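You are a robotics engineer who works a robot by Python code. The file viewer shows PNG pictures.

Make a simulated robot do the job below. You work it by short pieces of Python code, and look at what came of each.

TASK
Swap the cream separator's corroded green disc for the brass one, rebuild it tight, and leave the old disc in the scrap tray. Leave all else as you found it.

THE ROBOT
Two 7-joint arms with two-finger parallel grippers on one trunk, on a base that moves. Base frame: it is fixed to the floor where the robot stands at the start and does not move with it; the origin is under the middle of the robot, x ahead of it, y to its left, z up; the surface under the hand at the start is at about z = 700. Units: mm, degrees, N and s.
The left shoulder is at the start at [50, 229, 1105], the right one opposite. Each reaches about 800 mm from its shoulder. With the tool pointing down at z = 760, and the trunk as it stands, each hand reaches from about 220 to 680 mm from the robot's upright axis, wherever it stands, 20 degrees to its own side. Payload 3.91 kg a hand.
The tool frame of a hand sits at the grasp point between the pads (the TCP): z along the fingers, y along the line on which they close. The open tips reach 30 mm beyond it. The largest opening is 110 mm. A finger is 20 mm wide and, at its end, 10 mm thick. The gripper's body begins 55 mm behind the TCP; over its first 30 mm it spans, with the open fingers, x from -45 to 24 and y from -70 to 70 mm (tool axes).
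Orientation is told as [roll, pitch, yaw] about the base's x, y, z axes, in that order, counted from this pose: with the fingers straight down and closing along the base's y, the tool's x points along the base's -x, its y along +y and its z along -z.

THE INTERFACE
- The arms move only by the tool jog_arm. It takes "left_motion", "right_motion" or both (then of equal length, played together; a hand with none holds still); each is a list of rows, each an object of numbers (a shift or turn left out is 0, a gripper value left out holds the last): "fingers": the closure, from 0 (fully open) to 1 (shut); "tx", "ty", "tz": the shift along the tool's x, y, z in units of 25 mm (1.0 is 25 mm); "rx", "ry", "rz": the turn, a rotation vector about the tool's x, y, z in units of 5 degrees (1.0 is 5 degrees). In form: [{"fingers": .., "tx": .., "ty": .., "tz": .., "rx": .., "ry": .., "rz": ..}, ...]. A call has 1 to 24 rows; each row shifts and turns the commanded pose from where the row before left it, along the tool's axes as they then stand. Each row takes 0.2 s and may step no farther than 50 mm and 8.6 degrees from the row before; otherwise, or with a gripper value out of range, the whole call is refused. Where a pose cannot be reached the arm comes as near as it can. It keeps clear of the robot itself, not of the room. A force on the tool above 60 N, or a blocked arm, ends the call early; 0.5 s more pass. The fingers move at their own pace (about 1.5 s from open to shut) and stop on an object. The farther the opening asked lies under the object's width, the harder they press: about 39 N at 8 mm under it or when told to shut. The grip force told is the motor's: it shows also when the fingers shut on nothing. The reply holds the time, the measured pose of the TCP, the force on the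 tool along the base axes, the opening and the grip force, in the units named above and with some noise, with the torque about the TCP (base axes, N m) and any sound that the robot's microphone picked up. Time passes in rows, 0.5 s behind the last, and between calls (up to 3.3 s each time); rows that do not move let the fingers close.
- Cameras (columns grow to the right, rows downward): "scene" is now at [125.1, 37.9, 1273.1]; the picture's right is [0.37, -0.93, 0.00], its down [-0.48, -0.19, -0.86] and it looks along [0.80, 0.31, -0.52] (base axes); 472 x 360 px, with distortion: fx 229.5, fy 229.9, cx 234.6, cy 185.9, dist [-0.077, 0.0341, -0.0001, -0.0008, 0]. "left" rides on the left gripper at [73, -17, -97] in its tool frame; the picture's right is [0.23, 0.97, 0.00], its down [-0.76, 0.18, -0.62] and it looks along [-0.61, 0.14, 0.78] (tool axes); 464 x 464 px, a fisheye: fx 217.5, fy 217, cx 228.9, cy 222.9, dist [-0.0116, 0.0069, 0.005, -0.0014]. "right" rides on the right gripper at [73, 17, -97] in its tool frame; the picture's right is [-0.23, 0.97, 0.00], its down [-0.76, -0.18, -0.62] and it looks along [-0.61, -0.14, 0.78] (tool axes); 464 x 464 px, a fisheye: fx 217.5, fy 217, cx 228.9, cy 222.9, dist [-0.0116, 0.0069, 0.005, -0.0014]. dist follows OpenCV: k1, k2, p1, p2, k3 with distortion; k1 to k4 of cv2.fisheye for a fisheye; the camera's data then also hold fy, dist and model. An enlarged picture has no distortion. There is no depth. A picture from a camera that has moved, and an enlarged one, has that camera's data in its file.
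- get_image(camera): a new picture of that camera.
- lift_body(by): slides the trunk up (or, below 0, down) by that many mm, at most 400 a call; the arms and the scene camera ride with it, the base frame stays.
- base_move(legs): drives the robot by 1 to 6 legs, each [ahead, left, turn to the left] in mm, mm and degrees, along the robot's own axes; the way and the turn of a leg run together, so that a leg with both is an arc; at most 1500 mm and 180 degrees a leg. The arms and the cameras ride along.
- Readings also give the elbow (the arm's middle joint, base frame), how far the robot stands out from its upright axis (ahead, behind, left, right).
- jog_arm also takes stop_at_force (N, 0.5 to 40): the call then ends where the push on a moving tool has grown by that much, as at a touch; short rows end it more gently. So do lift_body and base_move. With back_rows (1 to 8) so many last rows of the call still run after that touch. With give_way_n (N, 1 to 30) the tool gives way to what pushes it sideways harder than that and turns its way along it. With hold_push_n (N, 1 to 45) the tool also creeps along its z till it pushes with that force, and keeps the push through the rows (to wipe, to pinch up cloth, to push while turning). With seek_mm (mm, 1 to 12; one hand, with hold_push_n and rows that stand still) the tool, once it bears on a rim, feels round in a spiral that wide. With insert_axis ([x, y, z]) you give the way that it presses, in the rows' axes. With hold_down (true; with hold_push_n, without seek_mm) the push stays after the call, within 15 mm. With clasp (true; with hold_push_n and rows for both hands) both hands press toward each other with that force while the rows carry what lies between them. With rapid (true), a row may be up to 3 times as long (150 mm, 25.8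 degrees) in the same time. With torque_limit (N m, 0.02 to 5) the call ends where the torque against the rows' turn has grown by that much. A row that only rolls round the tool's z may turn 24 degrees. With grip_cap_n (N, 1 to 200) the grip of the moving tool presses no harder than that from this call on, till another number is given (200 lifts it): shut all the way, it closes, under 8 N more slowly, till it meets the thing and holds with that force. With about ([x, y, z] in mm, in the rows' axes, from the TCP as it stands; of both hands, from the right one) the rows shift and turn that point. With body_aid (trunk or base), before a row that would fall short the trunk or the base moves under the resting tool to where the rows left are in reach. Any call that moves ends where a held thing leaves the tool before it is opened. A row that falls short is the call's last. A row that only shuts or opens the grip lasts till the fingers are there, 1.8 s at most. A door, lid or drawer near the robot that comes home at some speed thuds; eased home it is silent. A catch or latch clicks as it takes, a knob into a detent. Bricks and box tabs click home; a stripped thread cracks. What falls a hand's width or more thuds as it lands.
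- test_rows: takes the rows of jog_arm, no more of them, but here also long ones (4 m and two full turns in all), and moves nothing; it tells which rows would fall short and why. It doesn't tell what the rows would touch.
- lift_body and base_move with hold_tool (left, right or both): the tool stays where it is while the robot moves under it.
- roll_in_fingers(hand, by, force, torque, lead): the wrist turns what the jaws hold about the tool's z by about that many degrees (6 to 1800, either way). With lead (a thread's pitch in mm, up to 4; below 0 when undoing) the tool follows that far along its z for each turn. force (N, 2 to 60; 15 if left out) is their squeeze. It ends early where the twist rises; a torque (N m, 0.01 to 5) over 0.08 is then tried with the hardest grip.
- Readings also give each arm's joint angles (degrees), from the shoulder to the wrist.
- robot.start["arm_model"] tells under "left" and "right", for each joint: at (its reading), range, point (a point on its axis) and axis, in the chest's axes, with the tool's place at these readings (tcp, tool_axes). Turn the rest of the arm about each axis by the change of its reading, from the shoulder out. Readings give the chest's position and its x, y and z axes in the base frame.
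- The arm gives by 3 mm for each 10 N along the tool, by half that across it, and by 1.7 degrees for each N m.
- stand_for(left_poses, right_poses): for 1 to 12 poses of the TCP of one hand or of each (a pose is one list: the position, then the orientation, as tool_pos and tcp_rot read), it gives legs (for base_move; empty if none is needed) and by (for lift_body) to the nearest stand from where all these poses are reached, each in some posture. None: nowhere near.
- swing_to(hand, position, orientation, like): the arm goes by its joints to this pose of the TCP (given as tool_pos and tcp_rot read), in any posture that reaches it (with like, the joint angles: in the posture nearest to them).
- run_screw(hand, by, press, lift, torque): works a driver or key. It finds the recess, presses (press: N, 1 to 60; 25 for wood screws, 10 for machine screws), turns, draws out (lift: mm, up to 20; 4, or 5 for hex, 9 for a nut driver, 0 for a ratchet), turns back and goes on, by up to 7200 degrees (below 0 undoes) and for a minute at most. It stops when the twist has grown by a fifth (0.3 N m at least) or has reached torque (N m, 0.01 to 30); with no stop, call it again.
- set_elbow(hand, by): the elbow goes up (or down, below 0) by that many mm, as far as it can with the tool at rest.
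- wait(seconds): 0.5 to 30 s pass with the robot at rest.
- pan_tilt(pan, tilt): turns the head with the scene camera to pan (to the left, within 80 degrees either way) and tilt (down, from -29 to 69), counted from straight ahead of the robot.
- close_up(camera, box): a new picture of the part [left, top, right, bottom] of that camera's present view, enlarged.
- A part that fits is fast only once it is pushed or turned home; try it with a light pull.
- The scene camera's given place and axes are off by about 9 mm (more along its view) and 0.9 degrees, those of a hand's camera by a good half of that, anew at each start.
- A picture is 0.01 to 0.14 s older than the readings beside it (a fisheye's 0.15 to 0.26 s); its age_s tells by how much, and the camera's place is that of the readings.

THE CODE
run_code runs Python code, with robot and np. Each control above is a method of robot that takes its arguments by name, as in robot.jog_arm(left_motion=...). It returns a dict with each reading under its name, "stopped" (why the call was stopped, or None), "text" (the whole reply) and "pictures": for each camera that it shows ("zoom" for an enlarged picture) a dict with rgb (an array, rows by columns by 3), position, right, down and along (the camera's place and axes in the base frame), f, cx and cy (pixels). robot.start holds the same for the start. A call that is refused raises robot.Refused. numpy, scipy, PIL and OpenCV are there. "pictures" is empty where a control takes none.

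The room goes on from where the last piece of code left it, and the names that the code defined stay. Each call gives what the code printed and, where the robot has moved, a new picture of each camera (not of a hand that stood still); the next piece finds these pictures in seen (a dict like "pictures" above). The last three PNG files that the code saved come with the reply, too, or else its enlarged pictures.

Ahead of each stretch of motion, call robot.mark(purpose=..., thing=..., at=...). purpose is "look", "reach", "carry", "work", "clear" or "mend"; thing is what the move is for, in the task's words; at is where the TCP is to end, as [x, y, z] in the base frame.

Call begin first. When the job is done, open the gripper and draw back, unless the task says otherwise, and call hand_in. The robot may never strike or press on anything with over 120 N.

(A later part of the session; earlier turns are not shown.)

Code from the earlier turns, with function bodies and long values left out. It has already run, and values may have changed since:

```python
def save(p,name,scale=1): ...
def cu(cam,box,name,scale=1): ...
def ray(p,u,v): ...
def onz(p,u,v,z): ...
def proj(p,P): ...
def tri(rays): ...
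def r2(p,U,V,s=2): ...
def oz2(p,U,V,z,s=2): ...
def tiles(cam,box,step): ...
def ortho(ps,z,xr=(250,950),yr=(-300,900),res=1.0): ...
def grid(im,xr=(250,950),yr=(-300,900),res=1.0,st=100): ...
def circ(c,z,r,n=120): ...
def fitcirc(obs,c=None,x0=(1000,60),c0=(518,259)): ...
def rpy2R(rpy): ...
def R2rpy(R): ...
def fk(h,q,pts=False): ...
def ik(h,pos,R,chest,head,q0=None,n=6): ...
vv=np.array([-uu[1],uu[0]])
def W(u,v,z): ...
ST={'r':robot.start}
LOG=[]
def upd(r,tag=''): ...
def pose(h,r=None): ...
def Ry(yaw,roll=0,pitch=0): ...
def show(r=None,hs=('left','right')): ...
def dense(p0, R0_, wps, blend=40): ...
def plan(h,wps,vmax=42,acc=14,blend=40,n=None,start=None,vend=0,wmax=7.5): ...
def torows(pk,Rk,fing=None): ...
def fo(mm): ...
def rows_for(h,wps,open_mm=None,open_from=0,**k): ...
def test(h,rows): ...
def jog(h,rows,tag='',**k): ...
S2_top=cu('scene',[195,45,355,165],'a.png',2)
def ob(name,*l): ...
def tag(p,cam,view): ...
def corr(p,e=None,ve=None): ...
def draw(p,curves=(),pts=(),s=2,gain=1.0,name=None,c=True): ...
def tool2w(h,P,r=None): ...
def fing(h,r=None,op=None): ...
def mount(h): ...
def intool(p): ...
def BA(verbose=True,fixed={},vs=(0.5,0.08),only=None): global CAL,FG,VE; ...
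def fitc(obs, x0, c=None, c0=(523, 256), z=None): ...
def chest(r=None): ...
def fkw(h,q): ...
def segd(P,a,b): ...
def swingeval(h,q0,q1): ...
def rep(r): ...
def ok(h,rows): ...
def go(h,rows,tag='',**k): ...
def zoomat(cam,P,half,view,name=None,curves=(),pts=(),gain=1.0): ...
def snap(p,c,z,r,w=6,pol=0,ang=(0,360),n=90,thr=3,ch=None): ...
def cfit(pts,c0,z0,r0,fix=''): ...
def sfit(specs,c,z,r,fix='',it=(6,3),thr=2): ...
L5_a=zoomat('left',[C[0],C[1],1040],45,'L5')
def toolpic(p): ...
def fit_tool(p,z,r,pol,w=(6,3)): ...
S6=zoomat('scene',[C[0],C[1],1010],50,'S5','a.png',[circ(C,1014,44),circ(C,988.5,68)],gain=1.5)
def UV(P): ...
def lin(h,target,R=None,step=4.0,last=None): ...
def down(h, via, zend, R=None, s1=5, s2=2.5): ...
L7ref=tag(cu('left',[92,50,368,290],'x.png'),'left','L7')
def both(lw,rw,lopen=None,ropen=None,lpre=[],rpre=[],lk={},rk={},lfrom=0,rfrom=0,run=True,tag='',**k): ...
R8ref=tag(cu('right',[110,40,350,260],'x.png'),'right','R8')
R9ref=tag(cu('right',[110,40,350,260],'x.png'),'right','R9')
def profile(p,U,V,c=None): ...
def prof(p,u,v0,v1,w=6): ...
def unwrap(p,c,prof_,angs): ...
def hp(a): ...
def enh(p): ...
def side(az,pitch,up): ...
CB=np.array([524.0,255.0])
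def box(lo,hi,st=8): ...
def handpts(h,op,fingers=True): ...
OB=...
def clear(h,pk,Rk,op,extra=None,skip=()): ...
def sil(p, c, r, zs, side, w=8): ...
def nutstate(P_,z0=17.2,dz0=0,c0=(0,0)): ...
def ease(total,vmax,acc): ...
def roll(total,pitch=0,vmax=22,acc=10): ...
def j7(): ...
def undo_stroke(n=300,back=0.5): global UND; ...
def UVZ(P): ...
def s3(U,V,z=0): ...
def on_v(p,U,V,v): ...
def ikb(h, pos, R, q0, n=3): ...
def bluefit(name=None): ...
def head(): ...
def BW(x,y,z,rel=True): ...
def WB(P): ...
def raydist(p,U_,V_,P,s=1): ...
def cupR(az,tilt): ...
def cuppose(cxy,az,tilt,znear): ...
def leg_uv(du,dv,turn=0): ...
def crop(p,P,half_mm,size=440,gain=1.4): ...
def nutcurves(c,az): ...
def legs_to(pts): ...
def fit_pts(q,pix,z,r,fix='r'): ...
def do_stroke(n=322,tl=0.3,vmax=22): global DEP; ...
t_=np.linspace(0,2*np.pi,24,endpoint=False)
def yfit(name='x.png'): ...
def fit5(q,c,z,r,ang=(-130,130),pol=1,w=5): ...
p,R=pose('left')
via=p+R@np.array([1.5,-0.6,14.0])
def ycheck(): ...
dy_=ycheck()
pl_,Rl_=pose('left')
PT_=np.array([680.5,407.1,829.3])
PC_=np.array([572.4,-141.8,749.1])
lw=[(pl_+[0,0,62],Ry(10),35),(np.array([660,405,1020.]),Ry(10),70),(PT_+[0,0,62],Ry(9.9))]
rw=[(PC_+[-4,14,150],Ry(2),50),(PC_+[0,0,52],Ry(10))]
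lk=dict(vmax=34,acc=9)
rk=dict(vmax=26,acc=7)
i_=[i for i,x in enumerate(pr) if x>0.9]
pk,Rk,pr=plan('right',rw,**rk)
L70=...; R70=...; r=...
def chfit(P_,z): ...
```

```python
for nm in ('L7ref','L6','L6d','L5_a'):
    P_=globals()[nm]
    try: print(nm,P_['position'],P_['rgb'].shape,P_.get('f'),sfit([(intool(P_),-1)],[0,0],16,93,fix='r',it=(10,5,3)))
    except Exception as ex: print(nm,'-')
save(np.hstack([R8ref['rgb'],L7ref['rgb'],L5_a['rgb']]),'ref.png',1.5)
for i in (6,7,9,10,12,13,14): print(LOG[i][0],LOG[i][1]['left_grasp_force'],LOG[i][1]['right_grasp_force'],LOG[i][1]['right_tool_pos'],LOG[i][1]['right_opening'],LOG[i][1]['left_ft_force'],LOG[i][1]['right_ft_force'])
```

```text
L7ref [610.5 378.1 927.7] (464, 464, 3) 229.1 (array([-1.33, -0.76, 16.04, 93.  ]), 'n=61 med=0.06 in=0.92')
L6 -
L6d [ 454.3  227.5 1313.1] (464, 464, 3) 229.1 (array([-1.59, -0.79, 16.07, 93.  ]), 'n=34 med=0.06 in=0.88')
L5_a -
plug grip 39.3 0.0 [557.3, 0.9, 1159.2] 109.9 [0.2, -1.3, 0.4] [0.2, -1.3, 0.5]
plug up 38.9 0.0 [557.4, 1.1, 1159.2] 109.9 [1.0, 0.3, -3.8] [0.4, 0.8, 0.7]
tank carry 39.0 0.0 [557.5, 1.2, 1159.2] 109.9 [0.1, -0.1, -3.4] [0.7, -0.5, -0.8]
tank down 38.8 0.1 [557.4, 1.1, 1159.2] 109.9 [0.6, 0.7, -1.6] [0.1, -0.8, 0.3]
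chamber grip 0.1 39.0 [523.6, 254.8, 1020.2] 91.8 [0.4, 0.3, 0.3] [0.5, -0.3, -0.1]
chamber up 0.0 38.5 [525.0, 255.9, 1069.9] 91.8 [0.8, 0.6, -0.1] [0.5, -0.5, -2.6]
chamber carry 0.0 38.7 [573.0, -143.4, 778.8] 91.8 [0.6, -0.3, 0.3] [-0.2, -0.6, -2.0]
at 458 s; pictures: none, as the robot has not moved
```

```python
pl_,Rl_=pose('left'); pr_,Rr_=pose('right')
tl=pl_+Rl_@np.array([-0.2,0.25,61.5]); tr=pr_+Rr_@np.array([0.3,-1.5,51.3])
r=both([(tl,Ry(9.9))],[(np.r_[tr[:2],780],Ry(10),8),(tr,Ry(10))],lk=dict(vmax=10,acc=3),rk=dict(vmax=9,acc=3),tag='both down2',stop_at_force=5); show(r)
if not r['stopped']:
    r=jog('right',[{'fingers':1.0},{'tx':0.0}],'chamber grip2',grip_cap_n=200); show(r,('right',))
    R71=tag(cu('right',[120,70,340,290],'R71.png',2),'right',None); print(chfit(R71,4.5))
```

```text
10 ['every row is in reach']
t 461.2 stopped: None
  left [680.2, 408.0, 827.4] [-0.3, -0.1, 9.7] F [0.9, -0.5, 0.1] T [0.02, -0.02, 0.0] open 47.5 g 0.0 q [82.6, 16.7, -96.4, 60.5, 88.0, -78.9, 44.5]
  right [573.4, -141.9, 750.0] [0.1, 0.0, 10.0] F [-0.8, -0.7, 0.8] T [-0.02, 0.0, -0.04] open 109.8 g 0.0 q [61.3, 76.5, -89.7, 101.2, -102.7, 64.3, -152.9]
  chest [131.3, 206.8, 1117.2] ["left joints allow a turn about the tool's z of: [210.0, -120.0]", "right joints allow a turn about the tool's z of: [320.0, -20.0]"]
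t 462.2 stopped: None
  right [572.9, -142.0, 749.9] [0.1, 0.0, 10.0] F [-0.4, -0.7, 0.9] T [0.0, 0.0, 0.0] open 91.5 g 38.9 q [61.3, 76.6, -89.7, 101.3, -102.8, 64.2, -152.9]
  chest [131.3, 206.7, 1117.2] ["right joints allow a turn about the tool's z of: [320.0, -20.0]"]
((array([-0.09, -0.13,  4.84, 42.  ]), 'n=77 med=0.04 in=0.97'), (array([ 0.81, -0.07, 35.5 , 70.  ]), 'n=90 med=0.12 in=1.00'))
at 462 s; pictures: scene, right, left, R71.png
```

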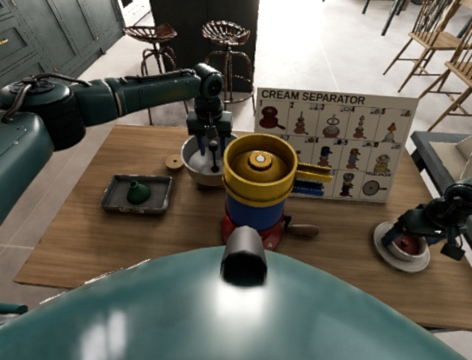

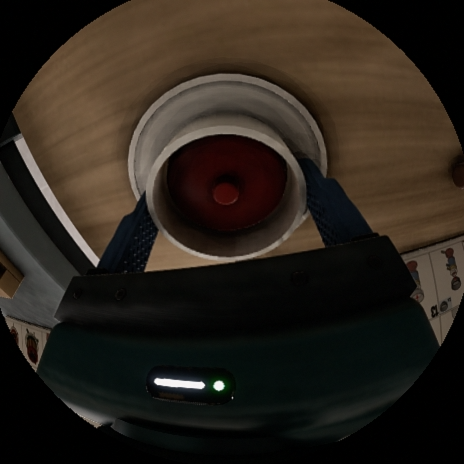

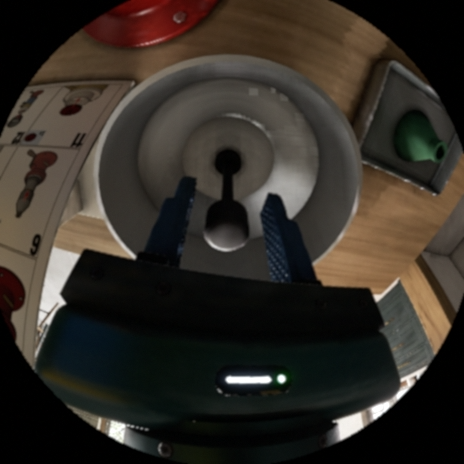

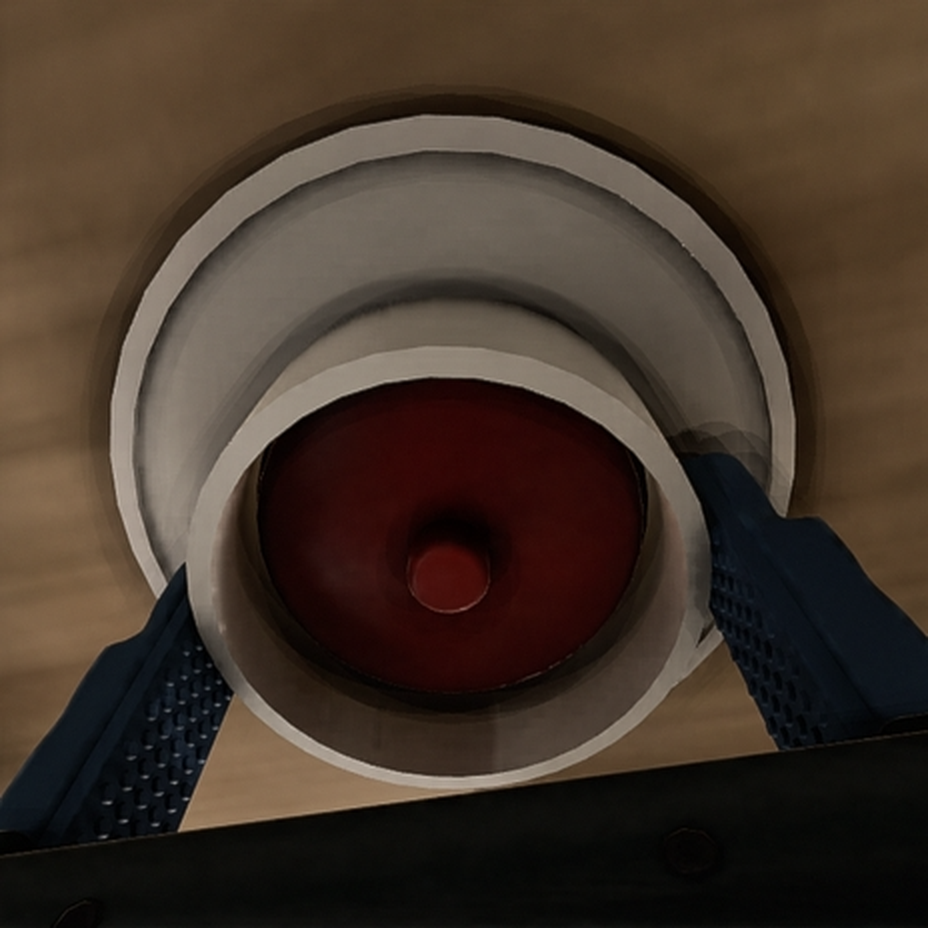

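```python
OB.pop('chamber',None)
chx=np.concatenate([np.stack([r_*np.cos(t_),r_*np.sin(t_),np.full(24,z)],1) for z,r_ in ((36,71),(44,71),(50,60))])
TC=np.r_[CB,1020.7]
wps=[(np.array([568,-125,930.]),Ry(10),90),(np.array([545,40,1088.]),Ry(10),90),(TC+[0,0,68],Ry(10),30),(TC+[0,0,24],Ry(10))]
pk,Rk,pr=plan('right',wps,vmax=34,acc=7); print(len(pk))
i_=[i for i,x in enumerate(pk) if np.linalg.norm(x[:2]-TC[:2])>5]
cl=clear('right',pk[i_],Rk[i_],92,extra=chx); print(cl)
_,_,Pj=fkw('left',np.array(ST['r']['left_joint angles'])); Hp=TC+handpts('right',110)@Ry(10).T
print('to left forearm axis',round(min(segd(x,Pj[3],Pj[5]) for x in Hp)),'upper',round(min(segd(x,Pj[1],Pj[3]) for x in Hp)))
if min(v[0] for k,v in cl.items() if k!='table')>15 and len(pk)<=25:
    robot.mark(purpose='carry',thing='float chamber with float',at=[float(x) for x in TC])
    r=go('right',rows_for('right',wps,vmax=34,acc=7),'chamber carry back'); show(r)
    R72=tag(cu('right',[120,50,340,270],'R72.png',2),'right',None); print(chfit(R72,4.8))
    S67=zoomat('scene',np.array([524,255,985.]),62,None,name='S67.png')
```

```text
25
{'table': (0, 0)}
to left forearm axis 135 upper 239
Traceback (most recent call last):
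  File "code171", line 10, in <module>
    if min(v[0] for k,v in cl.items() if k!='table')>15 and len(pk)<=25:
       ~~~^^^^^^^^^^^^^^^^^^^^^^^^^^^^^^^^^^^^^^^^^^
ValueError: min() iterable argument is empty
at 462 s; pictures: none, as the robot has not moved
```

```python
robot.mark(purpose='carry',thing='float chamber with float',at=[float(x) for x in TC])
r=go('right',rows_for('right',wps,vmax=34,acc=7),'chamber carry back'); show(r)
R72=tag(cu('right',[120,50,340,270],'R72.png',2),'right',None); print(chfit(R72,4.8))
S67=zoomat('scene',np.array([524,255,985.]),62,None,name='S67.png')
```

```text
t 467.3 stopped: None
  left [680.4, 408.0, 827.8] [-0.4, -0.1, 9.7] F [0.3, 0.2, 0.3] T [0.0, -0.02, -0.02] open 47.5 g 0.1 q [83.3, 16.8, -96.8, 60.8, 88.7, -79.0, 44.7]
  right [521.9, 254.0, 1045.4] [0.1, 0.0, 10.0] F [0.5, -0.3, -1.4] T [0.02, -0.02, 0.02] open 91.5 g 38.9 q [107.3, 19.3, -87.4, 100.7, -72.4, 94.9, -98.0]
  chest [133.0, 207.6, 1112.6] ["right joints allow a turn about the tool's z of: [310.0, -70.0]"]
((array([-0.18, -0.12,  4.98, 42.  ]), 'n=82 med=0.06 in=0.93'), (array([ 0.8 , -0.13, 35.8 , 70.  ]), 'n=90 med=0.13 in=0.99'))
at 467 s; pictures: scene, right, R72.png, S67.png
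```

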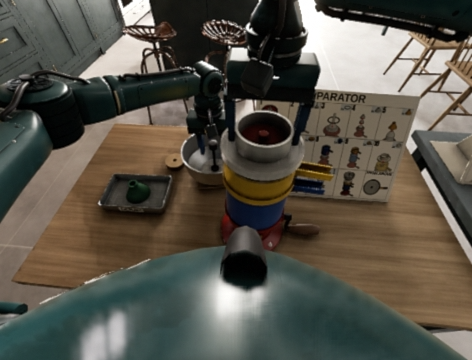

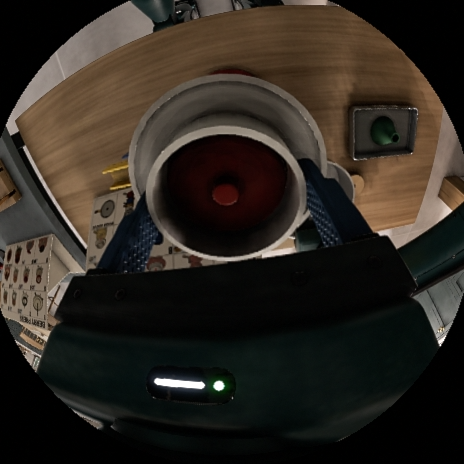

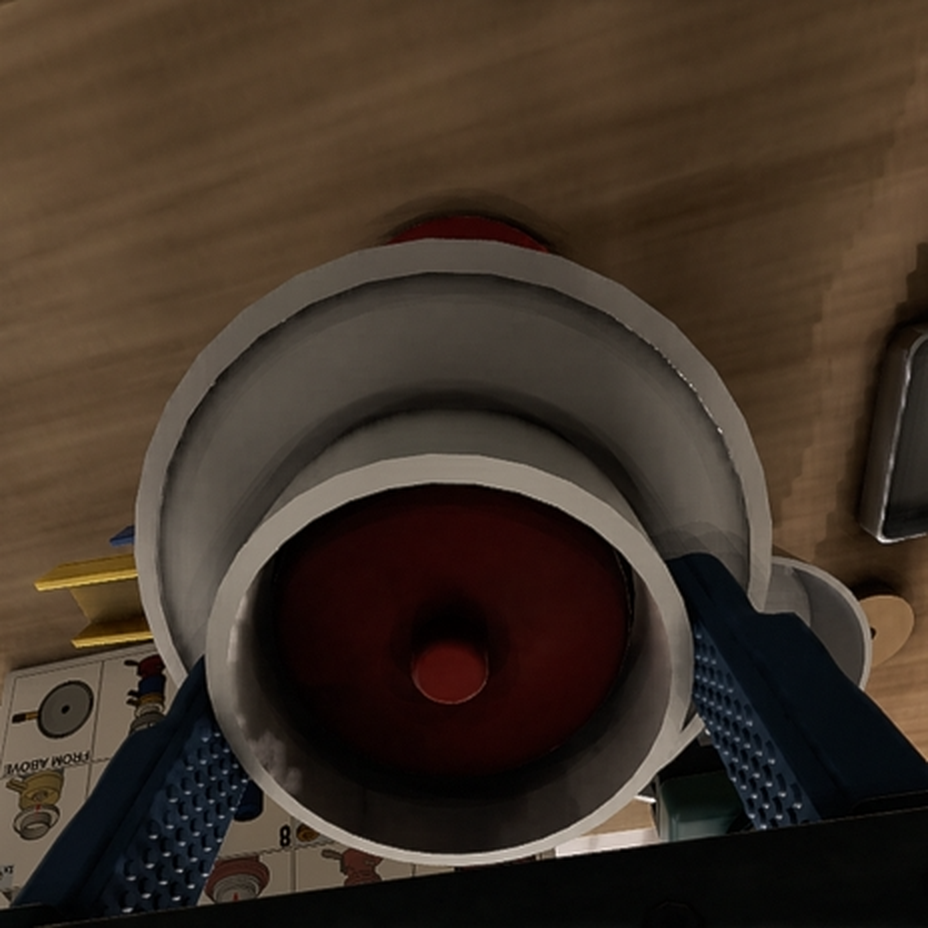

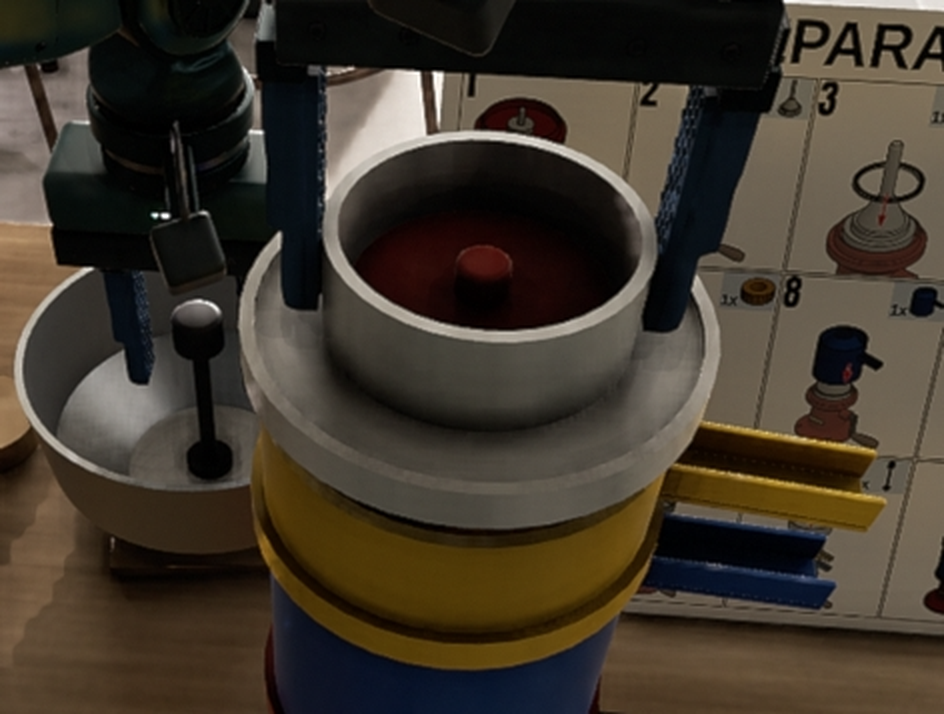

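```python
p,R=pose('right')
print('now free z',sfit([(S67,1)],p[:2],p[2]-5,42,fix='r',it=(8,4,3)),'fixed z',sfit([(S67,1)],p[:2],p[2]-4.9,42,fix='rz',it=(8,4,3)))
for nm in ('S7','S8'):
    P_=globals()[nm]
    try: print(nm,sfit([(P_,1)],CB,1016,42,fix='r',it=(8,4,3)),sfit([(P_,1)],CB,1015.9,42,fix='rz',it=(8,4,3)))
    except Exception as ex: print(nm,'-')
for nm in ('S66','S10','S11'):
    P_=globals()[nm]
    try: print(nm,'yellow rim',sfit([(P_,1)],CB,978,61,fix='r',it=(8,4,3)))
    except Exception as ex: print(nm,'-')
```

```text
now free z (array([ 524.98,  254.74, 1037.63,   42.  ]), 'n=90 med=0.13 in=1.00') fixed z (array([ 521.81,  254.23, 1040.5 ,   42.  ]), 'n=90 med=0.38 in=0.72')
S7 (array([ 527.11,  255.83, 1013.22,   42.  ]), 'n=64 med=0.05 in=1.00') (array([ 524.09,  255.06, 1015.9 ,   42.  ]), 'n=64 med=0.12 in=0.98')
S8 (array([ 527.15,  255.8 , 1013.22,   42.  ]), 'n=62 med=0.09 in=1.00') (array([ 524.07,  255.01, 1015.9 ,   42.  ]), 'n=60 med=0.12 in=1.00')
S66 yellow rim (array([525.01, 254.55, 977.22,  61.  ]), 'n=76 med=0.02 in=0.97')
S10 yellow rim (array([525.39, 255.44, 977.43,  61.  ]), 'n=86 med=0.11 in=1.00')
S11 yellow rim (array([525.67, 254.23, 977.32,  61.  ]), 'n=77 med=0.11 in=0.97')
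at 467 s; pictures: none, as the robot has not moved
```

```python
r=go('right',down('right',[523.9,254.9,1035],1016.5,R=Ry(10),s1=3.5,s2=2),'chamber seat',stop_at_force=5); show(r,('right',))
R73=tag(cu('right',[120,50,340,270],'R73.png',1),'right',None); print(chfit(R73,4.8))
S68=zoomat('scene',np.array([524,255,985.]),62,None,name='S68.png')
print(sfit([(S68,1)],CB,1015,42,fix='r',it=(8,4,3)))
```

```text
t 470.7 stopped: stopped in row 14 (right hand): the force on the tool changed by as much as was asked; the commanded pose now lies on the row's line, as far along as the tool got
  right [524.5, 255.2, 1020.6] [0.1, 0.0, 10.0] F [-1.0, 1.4, 0.6] T [0.01, -0.07, 0.03] open 91.5 g 37.8 q [104.9, 19.4, -89.0, 101.7, -75.1, 92.8, -97.7]
  chest [132.9, 207.6, 1112.6] ["right joints allow a turn about the tool's z of: [310.0, -70.0]", "stopped in row 14 (right hand): the force on the tool changed by as much as was asked; the commanded pose now lies on the row's line, as far along as the tool got"]
((array([-0.14, -0.12,  4.91, 42.  ]), 'n=80 med=0.05 in=0.96'), (array([ 0.81, -0.13, 35.8 , 70.  ]), 'n=90 med=0.13 in=1.00'))
(array([ 527.49,  255.97, 1013.18,   42.  ]), 'n=90 med=0.13 in=1.00')
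at 471 s; pictures: scene, right, R73.png, S68.png
```

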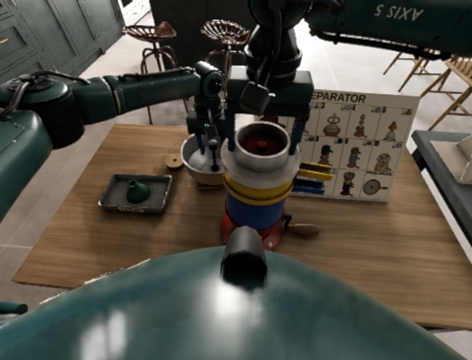

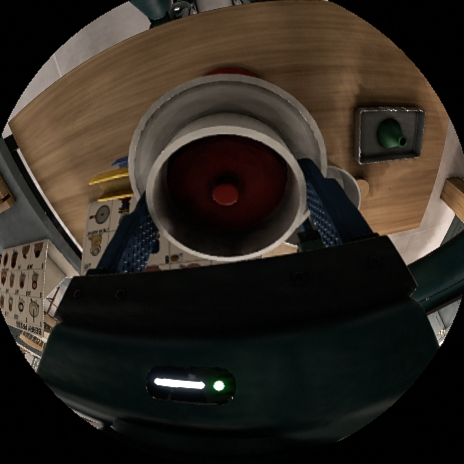

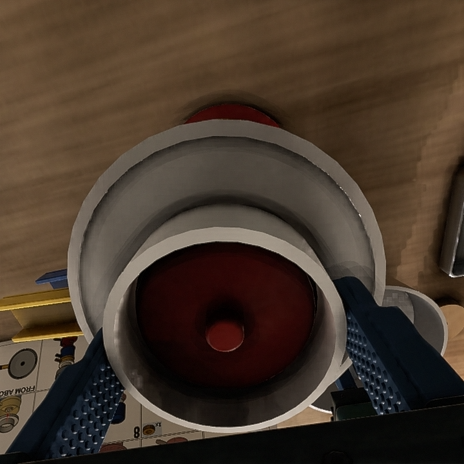

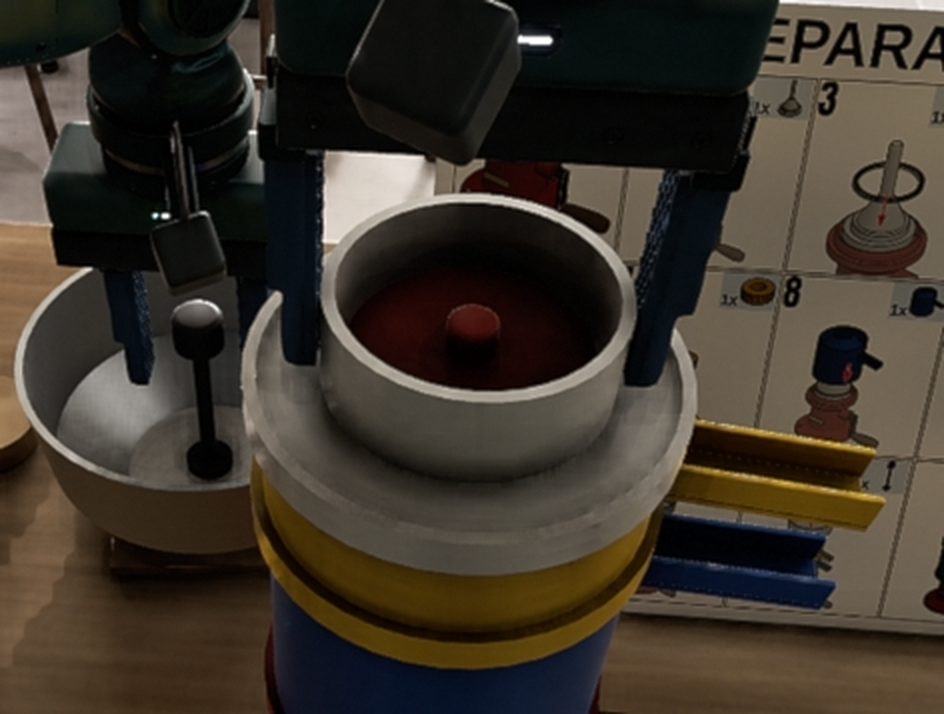

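```python
robot.mark(purpose='work',thing='float chamber with float',at=[float(x) for x in pose('right')[0]])
r=jog('right',[{'tz':1.0/25},{'tz':0.8/25},{'tx':0.0},{'tx':0.0}],'chamber press'); show(r,('right',))
R74=tag(cu('right',[180,140,270,230],'R74.png',1),'right',None)
for nm,P_ in (('now',R74),('ref',R8ref)):
    try: print(nm,'float knob',sfit([(intool(P_),0)],[0,0],15,7.2,fix='z',it=(8,4,3)))
    except Exception as ex: print(nm,'-')
p,R=pose('right'); RP=np.array([540,-20,1060.])
rows=[{'fingers':0.0,'tz':-1.5/25},{'tx':0.0},{'tx':0.0}]+rows_for('right',[(p+[0,0,62],Ry(10),35),(RP,Ry(10))],vmax=36,acc=9)
robot.mark(purpose='clear',thing='float chamber with float',at=[float(x) for x in RP])
r=go('right',rows,'right aside'); show(r)
robot.mark(purpose='reach',thing='tank with plug',at=[float(x) for x in pose('left')[0]])
r=jog('left',[{'fingers':1.0},{'tx':0.0}],'plug grip2',grip_cap_n=200); show(r,('left',))
L71=tag(cu('left',[80,30,380,330],'L71.png',2),'left',None); print(sfit([(intool(L71),-1)],[-1.4,-0.7],15,93,fix='r',it=(10,5,3)))
S69=zoomat('scene',np.array([524,255,985.]),62,None,name='S69.png'); print(sfit([(S69,1)],CB,1015,42,fix='r',it=(8,4,3)))
```

```text
t 471.5 stopped: None
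  right [524.5, 255.2, 1020.6] [0.1, 0.0, 10.0] F [0.3, 0.1, 4.4] T [-0.04, 0.04, 0.01] open 91.5 g 38.4 q [104.9, 19.4, -89.0, 101.6, -75.1, 92.9, -97.7]
  chest [132.6, 207.5, 1112.7] ["right joints allow a turn about the tool's z of: [310.0, -70.0]"]
now float knob (array([ 1.  ,  0.03, 15.  ,  6.99]), 'n=75 med=0.08 in=1.00')
ref float knob (array([-0.46, -0.18, 15.  ,  7.73]), 'n=85 med=0.12 in=0.84')
t 475.1 stopped: None
  left [679.2, 408.2, 828.5] [-0.4, -0.1, 9.7] F [-0.3, 0.3, -0.1] T [0.01, 0.01, -0.04] open 47.5 g 0.0 q [83.2, 16.8, -96.8, 60.7, 88.6, -78.9, 44.6]
  right [539.5, -20.7, 1059.3] [-0.3, -0.4, 10.0] F [0.1, 0.2, 0.2] T [-0.03, -0.01, 0.03] open 110.2 g 0.0 q [106.1, 67.7, -81.5, 118.1, -73.4, 107.5, -127.2]
  chest [131.0, 208.0, 1113.8] ["right joints allow a turn about the tool's z of: [300.0, -40.0]"]
t 476.0 stopped: None
  left [679.3, 407.9, 828.6] [-0.3, -0.1, 9.7] F [0.0, -1.0, 0.3] T [0.04, -0.03, 0.0] open 24.4 g 39.6 q [83.2, 16.7, -96.8, 60.7, 88.6, -78.9, 44.6]
  chest [131.1, 208.0, 1113.8] ["left joints allow a turn about the tool's z of: [210.0, -120.0]"]
(array([-1.79, -0.85, 15.15, 93.  ]), 'n=58 med=0.12 in=0.90')
(array([ 527.19,  255.98, 1013.33,   42.  ]), 'n=90 med=0.02 in=1.00')
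at 476 s; pictures: scene, right, left, R74.png, L71.png, S69.png
```

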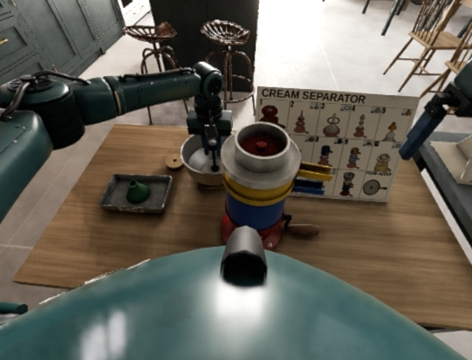

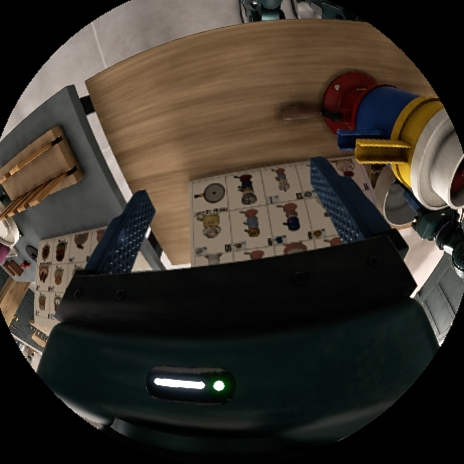

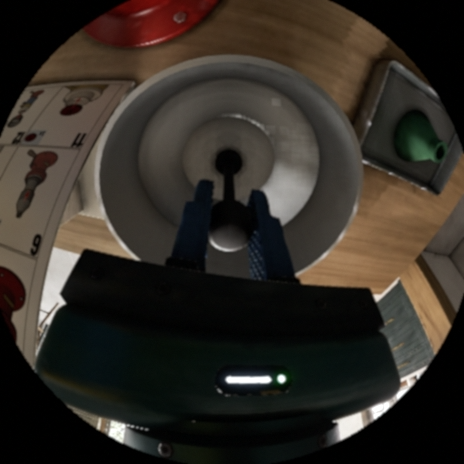

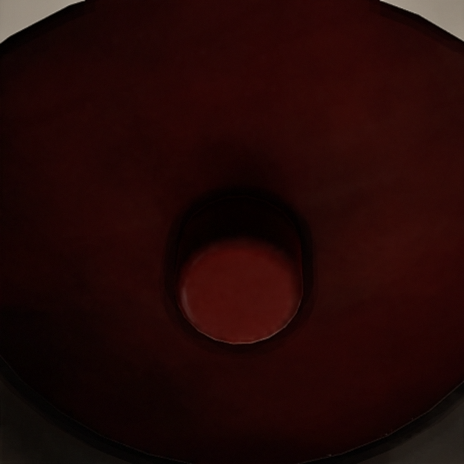

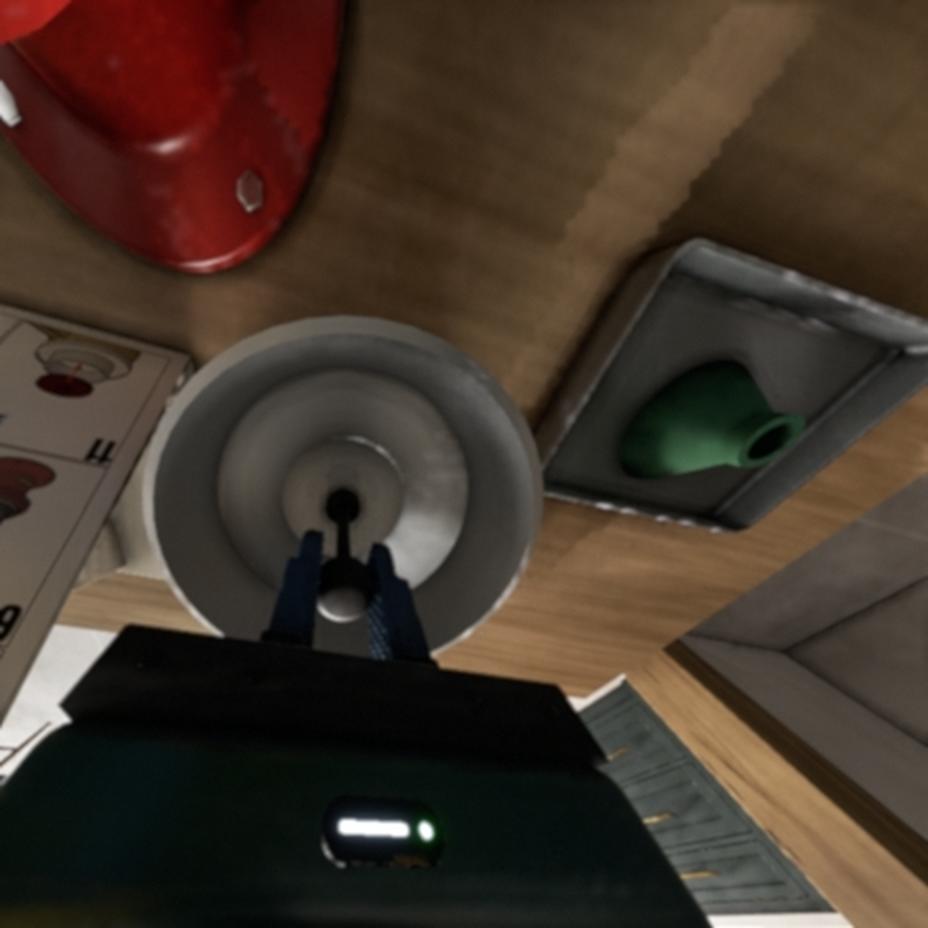

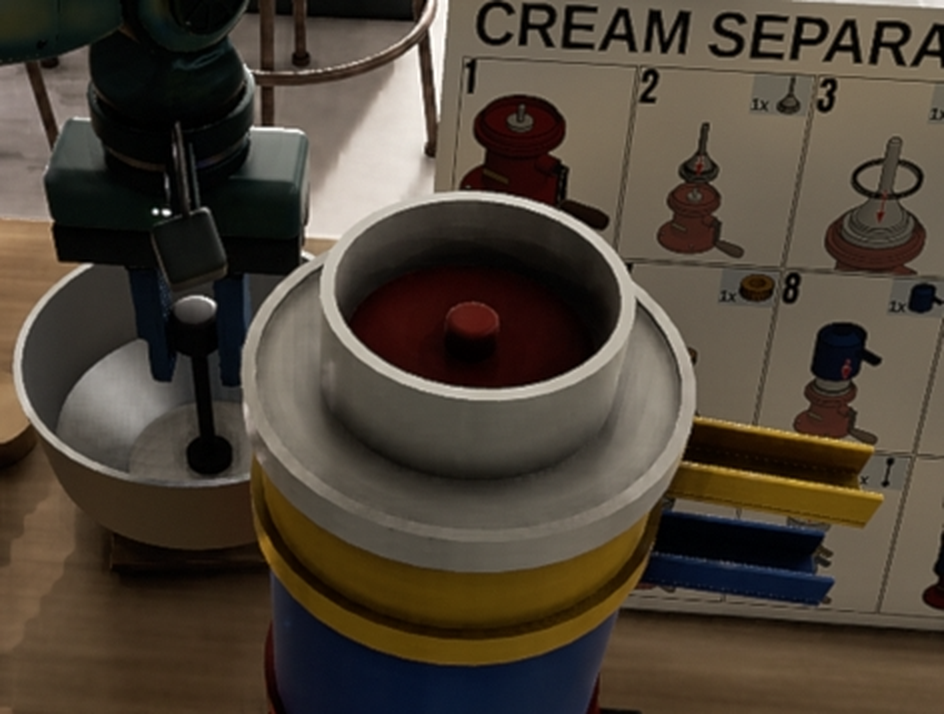

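```python
OB.pop('tank',None); OB.pop('plug',None); OB.update({'chplate':(CB,71,971,986),'collar':(CB,46,985,1016)})
tkx=np.concatenate([np.stack([r_*np.cos(t_),r_*np.sin(t_),np.full(24,z)],1) for z,r_ in ((15,94),(65,85),(85,65),(104,46),(112,42))])
TT=np.r_[CB,1120.5]; p,R=pose('left')
robot.mark(purpose='carry',thing='tank with plug',at=[float(x) for x in TT])
r=go('left',rows_for('left',[(p+[0,0,14],Ry(9.9))],vmax=5,acc=2)+[{'tx':0.0}]*2,'tank lift'); show(r,('left',))
L72=tag(cu('left',[80,30,380,330],'x.png',1),'left',None); b=sfit([(intool(L72),-1)],[-1.4,-0.7],15,93,fix='r',it=(10,5,3)); print(b)
p,R=pose('left')
wps=[(np.r_[p[:2]+12*vv,990],Ry(9.9),60),(W(140,135,1175),Ry(9.9),70),(TT+[0,0,62],Ry(9.9),30),(TT+[0,0,26],Ry(9.9))]
pk,Rk,pr=plan('left',wps,vmax=32,acc=6); print(len(pk))
i_=[i for i,x in enumerate(pk) if np.linalg.norm(x[:2]-TT[:2])>5]
print(clear('left',pk[i_],Rk[i_],25,extra=tkx)); print(np.round([UVZ(x) for x in pk]))
print(rep(robot.test_rows(left_motion=rows_for('left',wps,vmax=32,acc=6))))
```

```text
t 477.7 stopped: None
  left [679.7, 408.3, 843.4] [-0.4, -0.1, 9.7] F [-0.2, 1.1, -3.9] T [0.02, 0.01, 0.0] open 24.4 g 39.0 q [84.3, 17.3, -96.1, 61.8, 89.0, -80.3, 45.0]
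  chest [131.3, 208.1, 1113.8] ["left joints allow a turn about the tool's z of: [210.0, -120.0]"]
(array([-1.77, -0.75, 15.12, 93.  ]), 'n=59 med=0.10 in=0.93')
23
{'yellow': (39, 1), 'chplate': (40, 2), 'table': (31, 0)}
[[ 180.  124.  843.]
 [ 180.  124.  847.]
 [ 180.  125.  857.]
 [ 180.  126.  872.]
 [ 180.  128.  894.]
 [ 180.  130.  921.]
 [ 180.  132.  952.]
 [ 178.  134.  983.]
 [ 174.  135. 1015.]
 [ 168.  135. 1046.]
 [ 161.  135. 1077.]
 [ 155.  135. 1108.]
 [ 145.  132. 1137.]
 [ 128.  121. 1162.]
 [ 107.  102. 1175.]
 [  84.   81. 1178.]
 [  61.   59. 1179.]
 [  39.   37. 1180.]
 [  19.   18. 1181.]
 [   5.    4. 1174.]
 [   1.    0. 1160.]
 [   0.   -0. 1150.]
 [   0.   -0. 1146.]]
['every row is in reach']
at 478 s; pictures: scene, left, x.png
```

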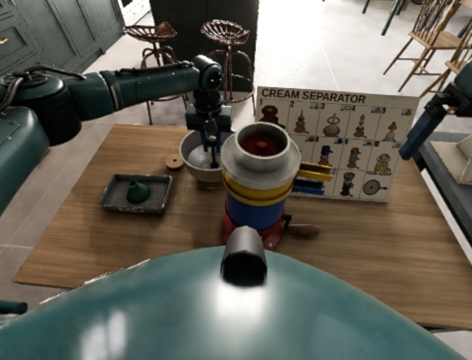

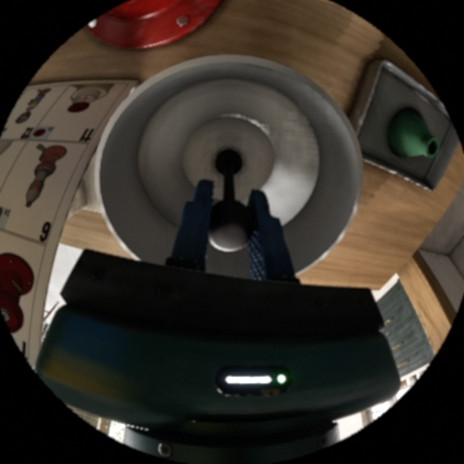

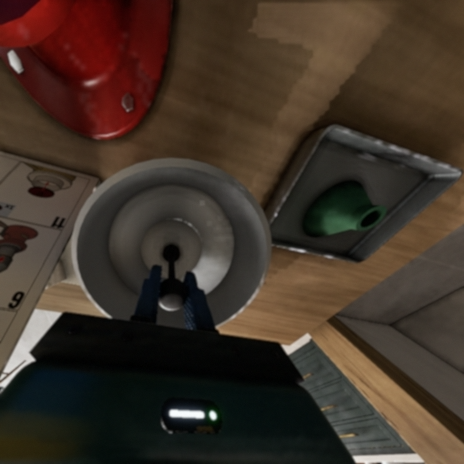

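```python
r=go('left',rows_for('left',wps,vmax=32,acc=6),'tank carry back'); show(r)
L73=tag(cu('left',[80,30,380,330],'x.png',1),'left',None); b=sfit([(intool(L73),-1)],[-1.4,-0.7],15,93,fix='r',it=(10,5,3)); print(b)
S70=zoomat('scene',np.array([524,255,1060.]),75,None,name='S70.png')
save(S6,'S6.png',2)
```

```text
t 482.4 stopped: None
  left [526.5, 251.4, 1143.8] [0.3, 0.1, 10.2] F [0.1, -0.4, -4.0] T [0.0, 0.03, 0.02] open 24.4 g 39.1 q [123.6, 9.4, -91.3, 83.1, 122.6, -98.1, 76.3]
  right [539.8, -20.4, 1059.4] [-0.4, -0.2, 10.1] F [-0.2, -0.1, -0.4] T [0.0, 0.01, 0.02] open 110.2 g 0.1 q [107.6, 67.6, -82.8, 117.8, -72.9, 107.4, -127.3]
  chest [130.6, 207.5, 1111.4] ["left joints allow a turn about the tool's z of: [250.0, -120.0]"]
(array([-1.91, -0.81, 15.12, 93.  ]), 'n=48 med=0.12 in=0.85')
at 482 s; pictures: scene, left, x.png, S70.png, S6.png
```

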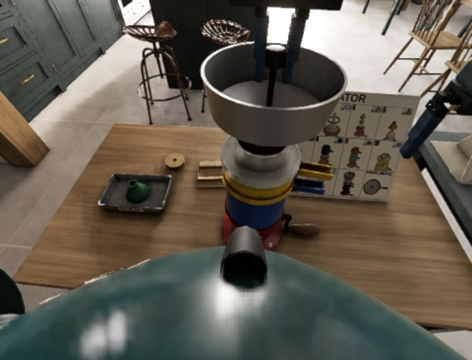

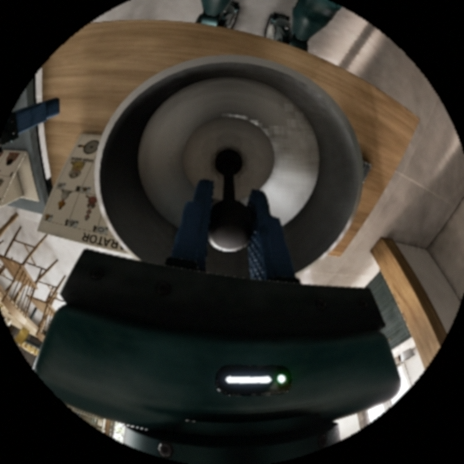

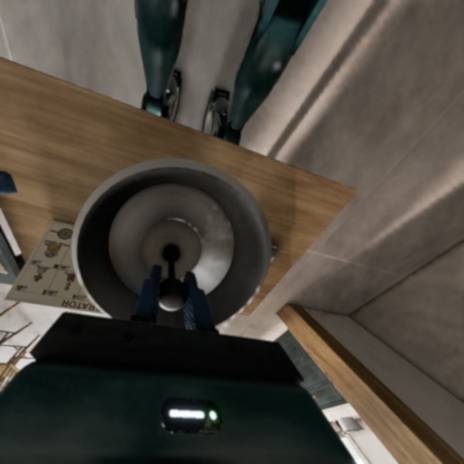

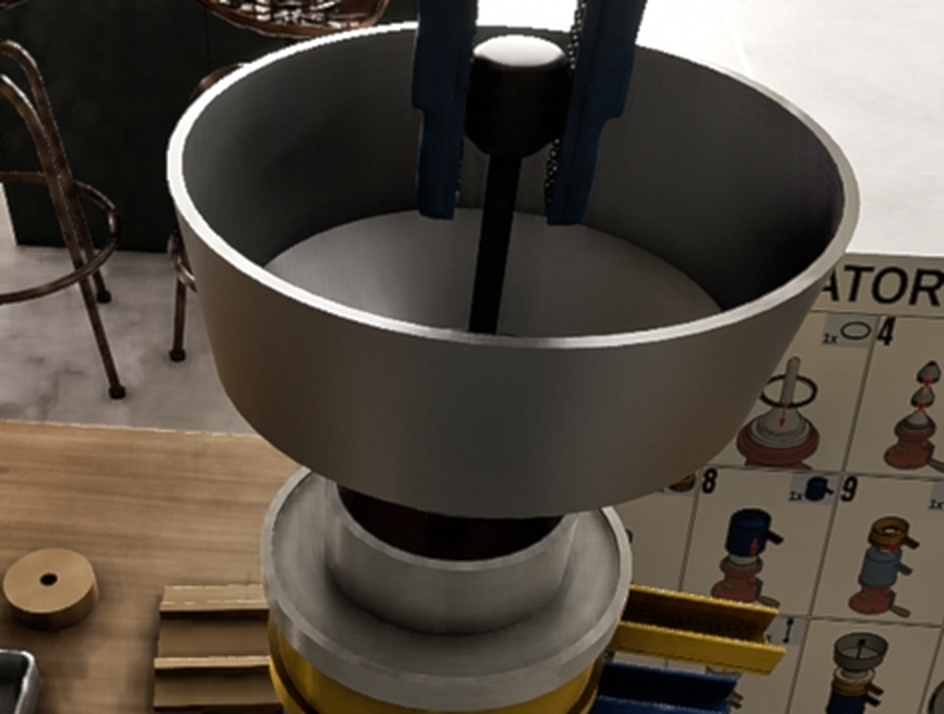

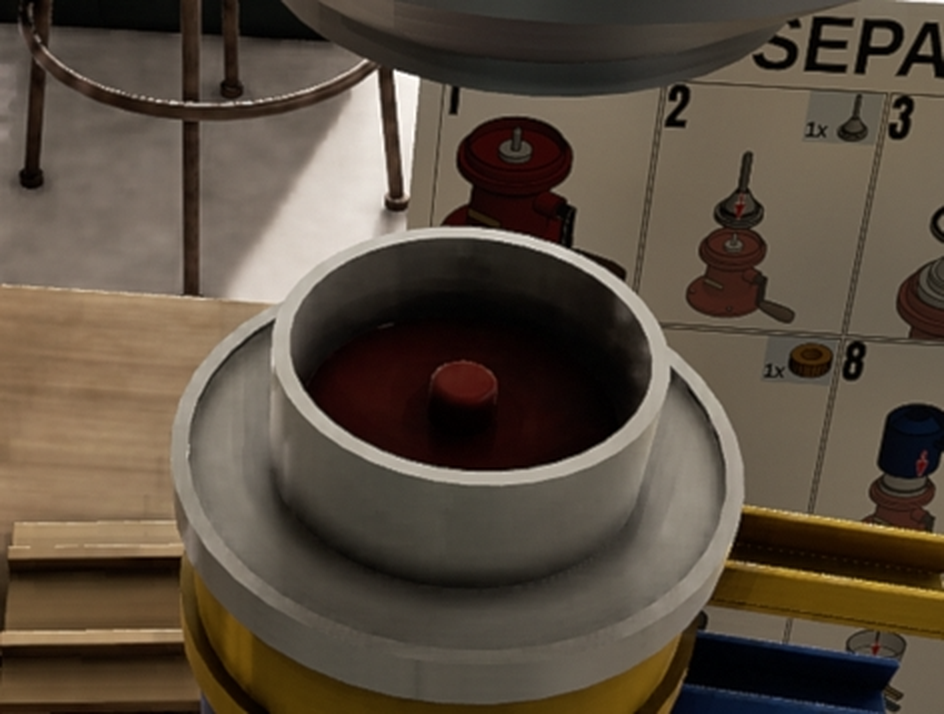

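```python
p,R=pose('left'); cc=p+R@np.array([-1.9,-0.8,15.1]); print('by hand',cc)
def tankscene(P_,c,z):
    return sfit([(P_,-1,(100,280))],c,z,93,fix='r',it=(8,4,3))
def tankfit(P_,c,z):
    pts=[]
    for w in (8,4,3):
        pts=snap(P_,c,z,93,w=w,pol=-1,ang=(95,300),thr=2)+snap(P_,c,z,93,w=w,pol=0,ang=(-50,80),n=40,thr=2)
        x,info=cfit(pts,c,z,93,'r'); c,z=x[:2],x[2]
    return x,info
a=tankfit(S70,cc[:2],cc[2]); print('now',a)
b=tankfit(S2_top,CB,1105.3); print('ref',b,S2_top['position'])
save(np.hstack([draw(S70,[circ(a[0][:2],a[0][2],93)])[:700],draw(S2_top,[circ(b[0][:2],b[0][2],93)])[:700]]),'cmp.png')
print(robot.get_image(camera='left')['left_tool_pos'])
```

```text
by hand [ 528.47  251.02 1128.69]
now (array([ 527.66,  252.52, 1128.98,   93.  ]), 'n=90 med=0.03 in=0.96')
ref (array([ 524.16,  254.7 , 1104.67,   93.  ]), 'n=101 med=0.10 in=0.98') [ 239.1  238.  1237.9]
Traceback (most recent call last):
  File "code178", line 13, in <module>
    print(robot.get_image(camera='left')['left_tool_pos'])
          ~~~~~~~~~~~~~~~~~~~~~~~~~~~~~~^^^^^^^^^^^^^^^^^
KeyError: 'left_tool_pos'
at 482 s; pictures: cmp.png
```

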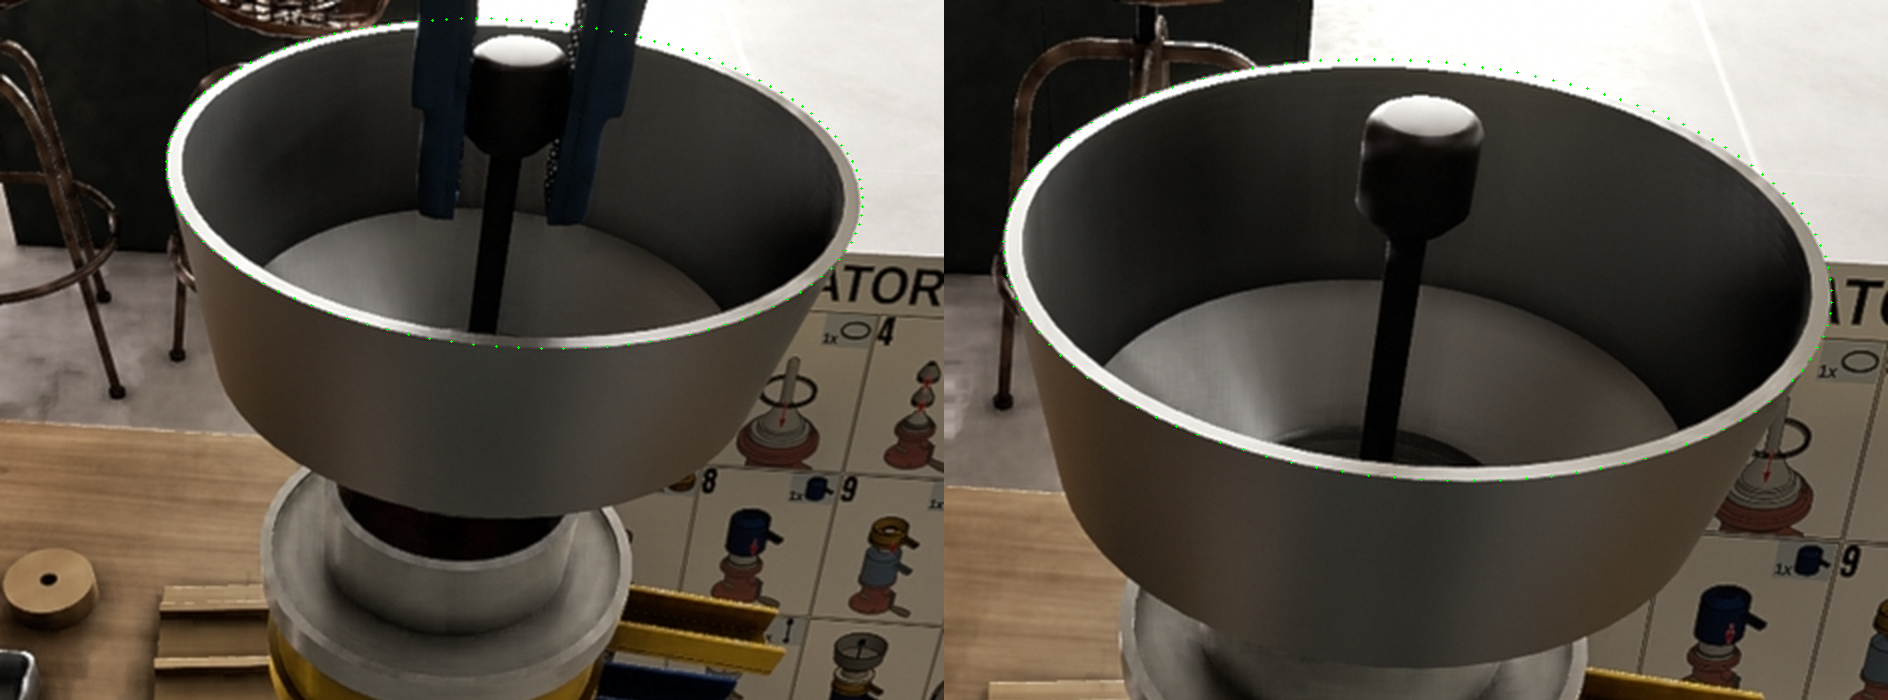

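```python
p,R=pose('left'); via=p+[-3.9,2.8,-10]
r=go('left',lin('left',via,Ry(9.9),step=3.0),'tank centre',stop_at_force=4); show(r,('left',))
S71=zoomat('scene',np.array([524,255,1060.]),75,None)
p,R=pose('left'); cc=p+R@np.array([-1.9,-0.8,15.1]); a=tankfit(S71,cc[:2],cc[2]); print(cc,a)
```

```text
t 483.6 stopped: None
  left [521.0, 255.2, 1135.1] [0.2, -0.1, 9.6] F [-0.3, -0.5, -3.2] T [-0.02, 0.02, 0.01] open 24.4 g 39.0 q [123.0, 10.5, -91.4, 85.8, 122.1, -97.1, 76.9]
  chest [130.6, 207.4, 1111.4] ["left joints allow a turn about the tool's z of: [250.0, -120.0]"]
[ 523.02  254.78 1120.  ] (array([ 523.07,  255.23, 1119.55,   93.  ]), 'n=96 med=0.10 in=0.94')
at 484 s; pictures: scene, left, 736_zoom.png
```

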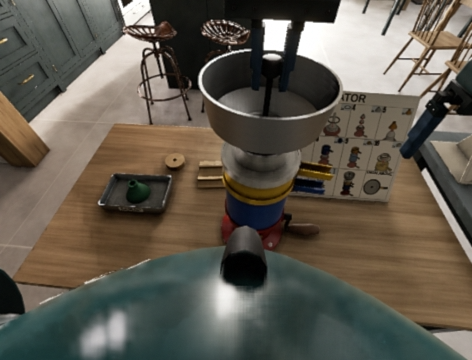

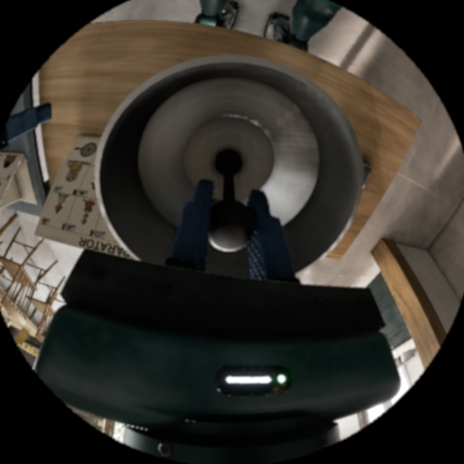

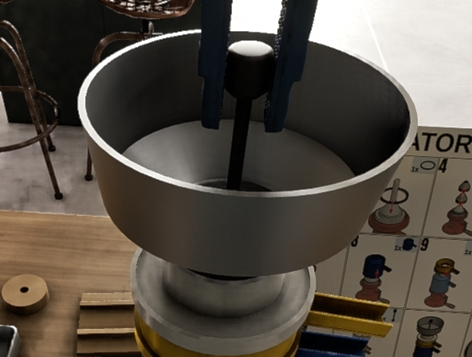

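```python
p,R=pose('left'); via=p+[0.8,-0.3,-4]
r=go('left',down('left',via,1116,R=Ry(9.8),s1=2,s2=1.8),'tank seat',stop_at_force=7); show(r,('left',))
S72=zoomat('scene',np.array([524,255,1050.]),75,None,name='S72.png')
p,R=pose('left'); cc=p+R@np.array([-1.9,-0.8,15.1]); a=tankfit(S72,cc[:2],cc[2]); print(cc,a,'ref',b[0])
L74=tag(cu('left',[80,30,380,330],'x.png',1),'left',None); print(sfit([(intool(L74),-1)],[-1.4,-0.7],15,93,fix='r',it=(10,5,3)))
```

```text
t 486.6 stopped: stopped in row 12 (left hand): the force on the tool changed by as much as was asked; the commanded pose now lies on the row's line, as far along as the tool got
  left [522.2, 255.0, 1121.2] [-0.1, 0.0, 10.1] F [0.7, -0.4, -2.7] T [0.07, 0.03, 0.02] open 24.4 g 39.2 q [122.1, 11.1, -92.7, 87.9, 121.4, -94.5, 77.9]
  chest [132.1, 208.2, 1113.1] ["left joints allow a turn about the tool's z of: [250.0, -120.0]", "stopped in row 12 (left hand): the force on the tool changed by as much as was asked; the commanded pose now lies on the row's line, as far along as the tool got"]
[ 524.22  254.52 1106.1 ] (array([ 523.97,  255.14, 1105.06,   93.  ]), 'n=99 med=0.02 in=0.98') ref [ 524.16  254.7  1104.67   93.  ]
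(array([-1.86, -0.76, 15.15, 93.  ]), 'n=49 med=0.13 in=0.88')
at 487 s; pictures: scene, left, S72.png, x.png
```

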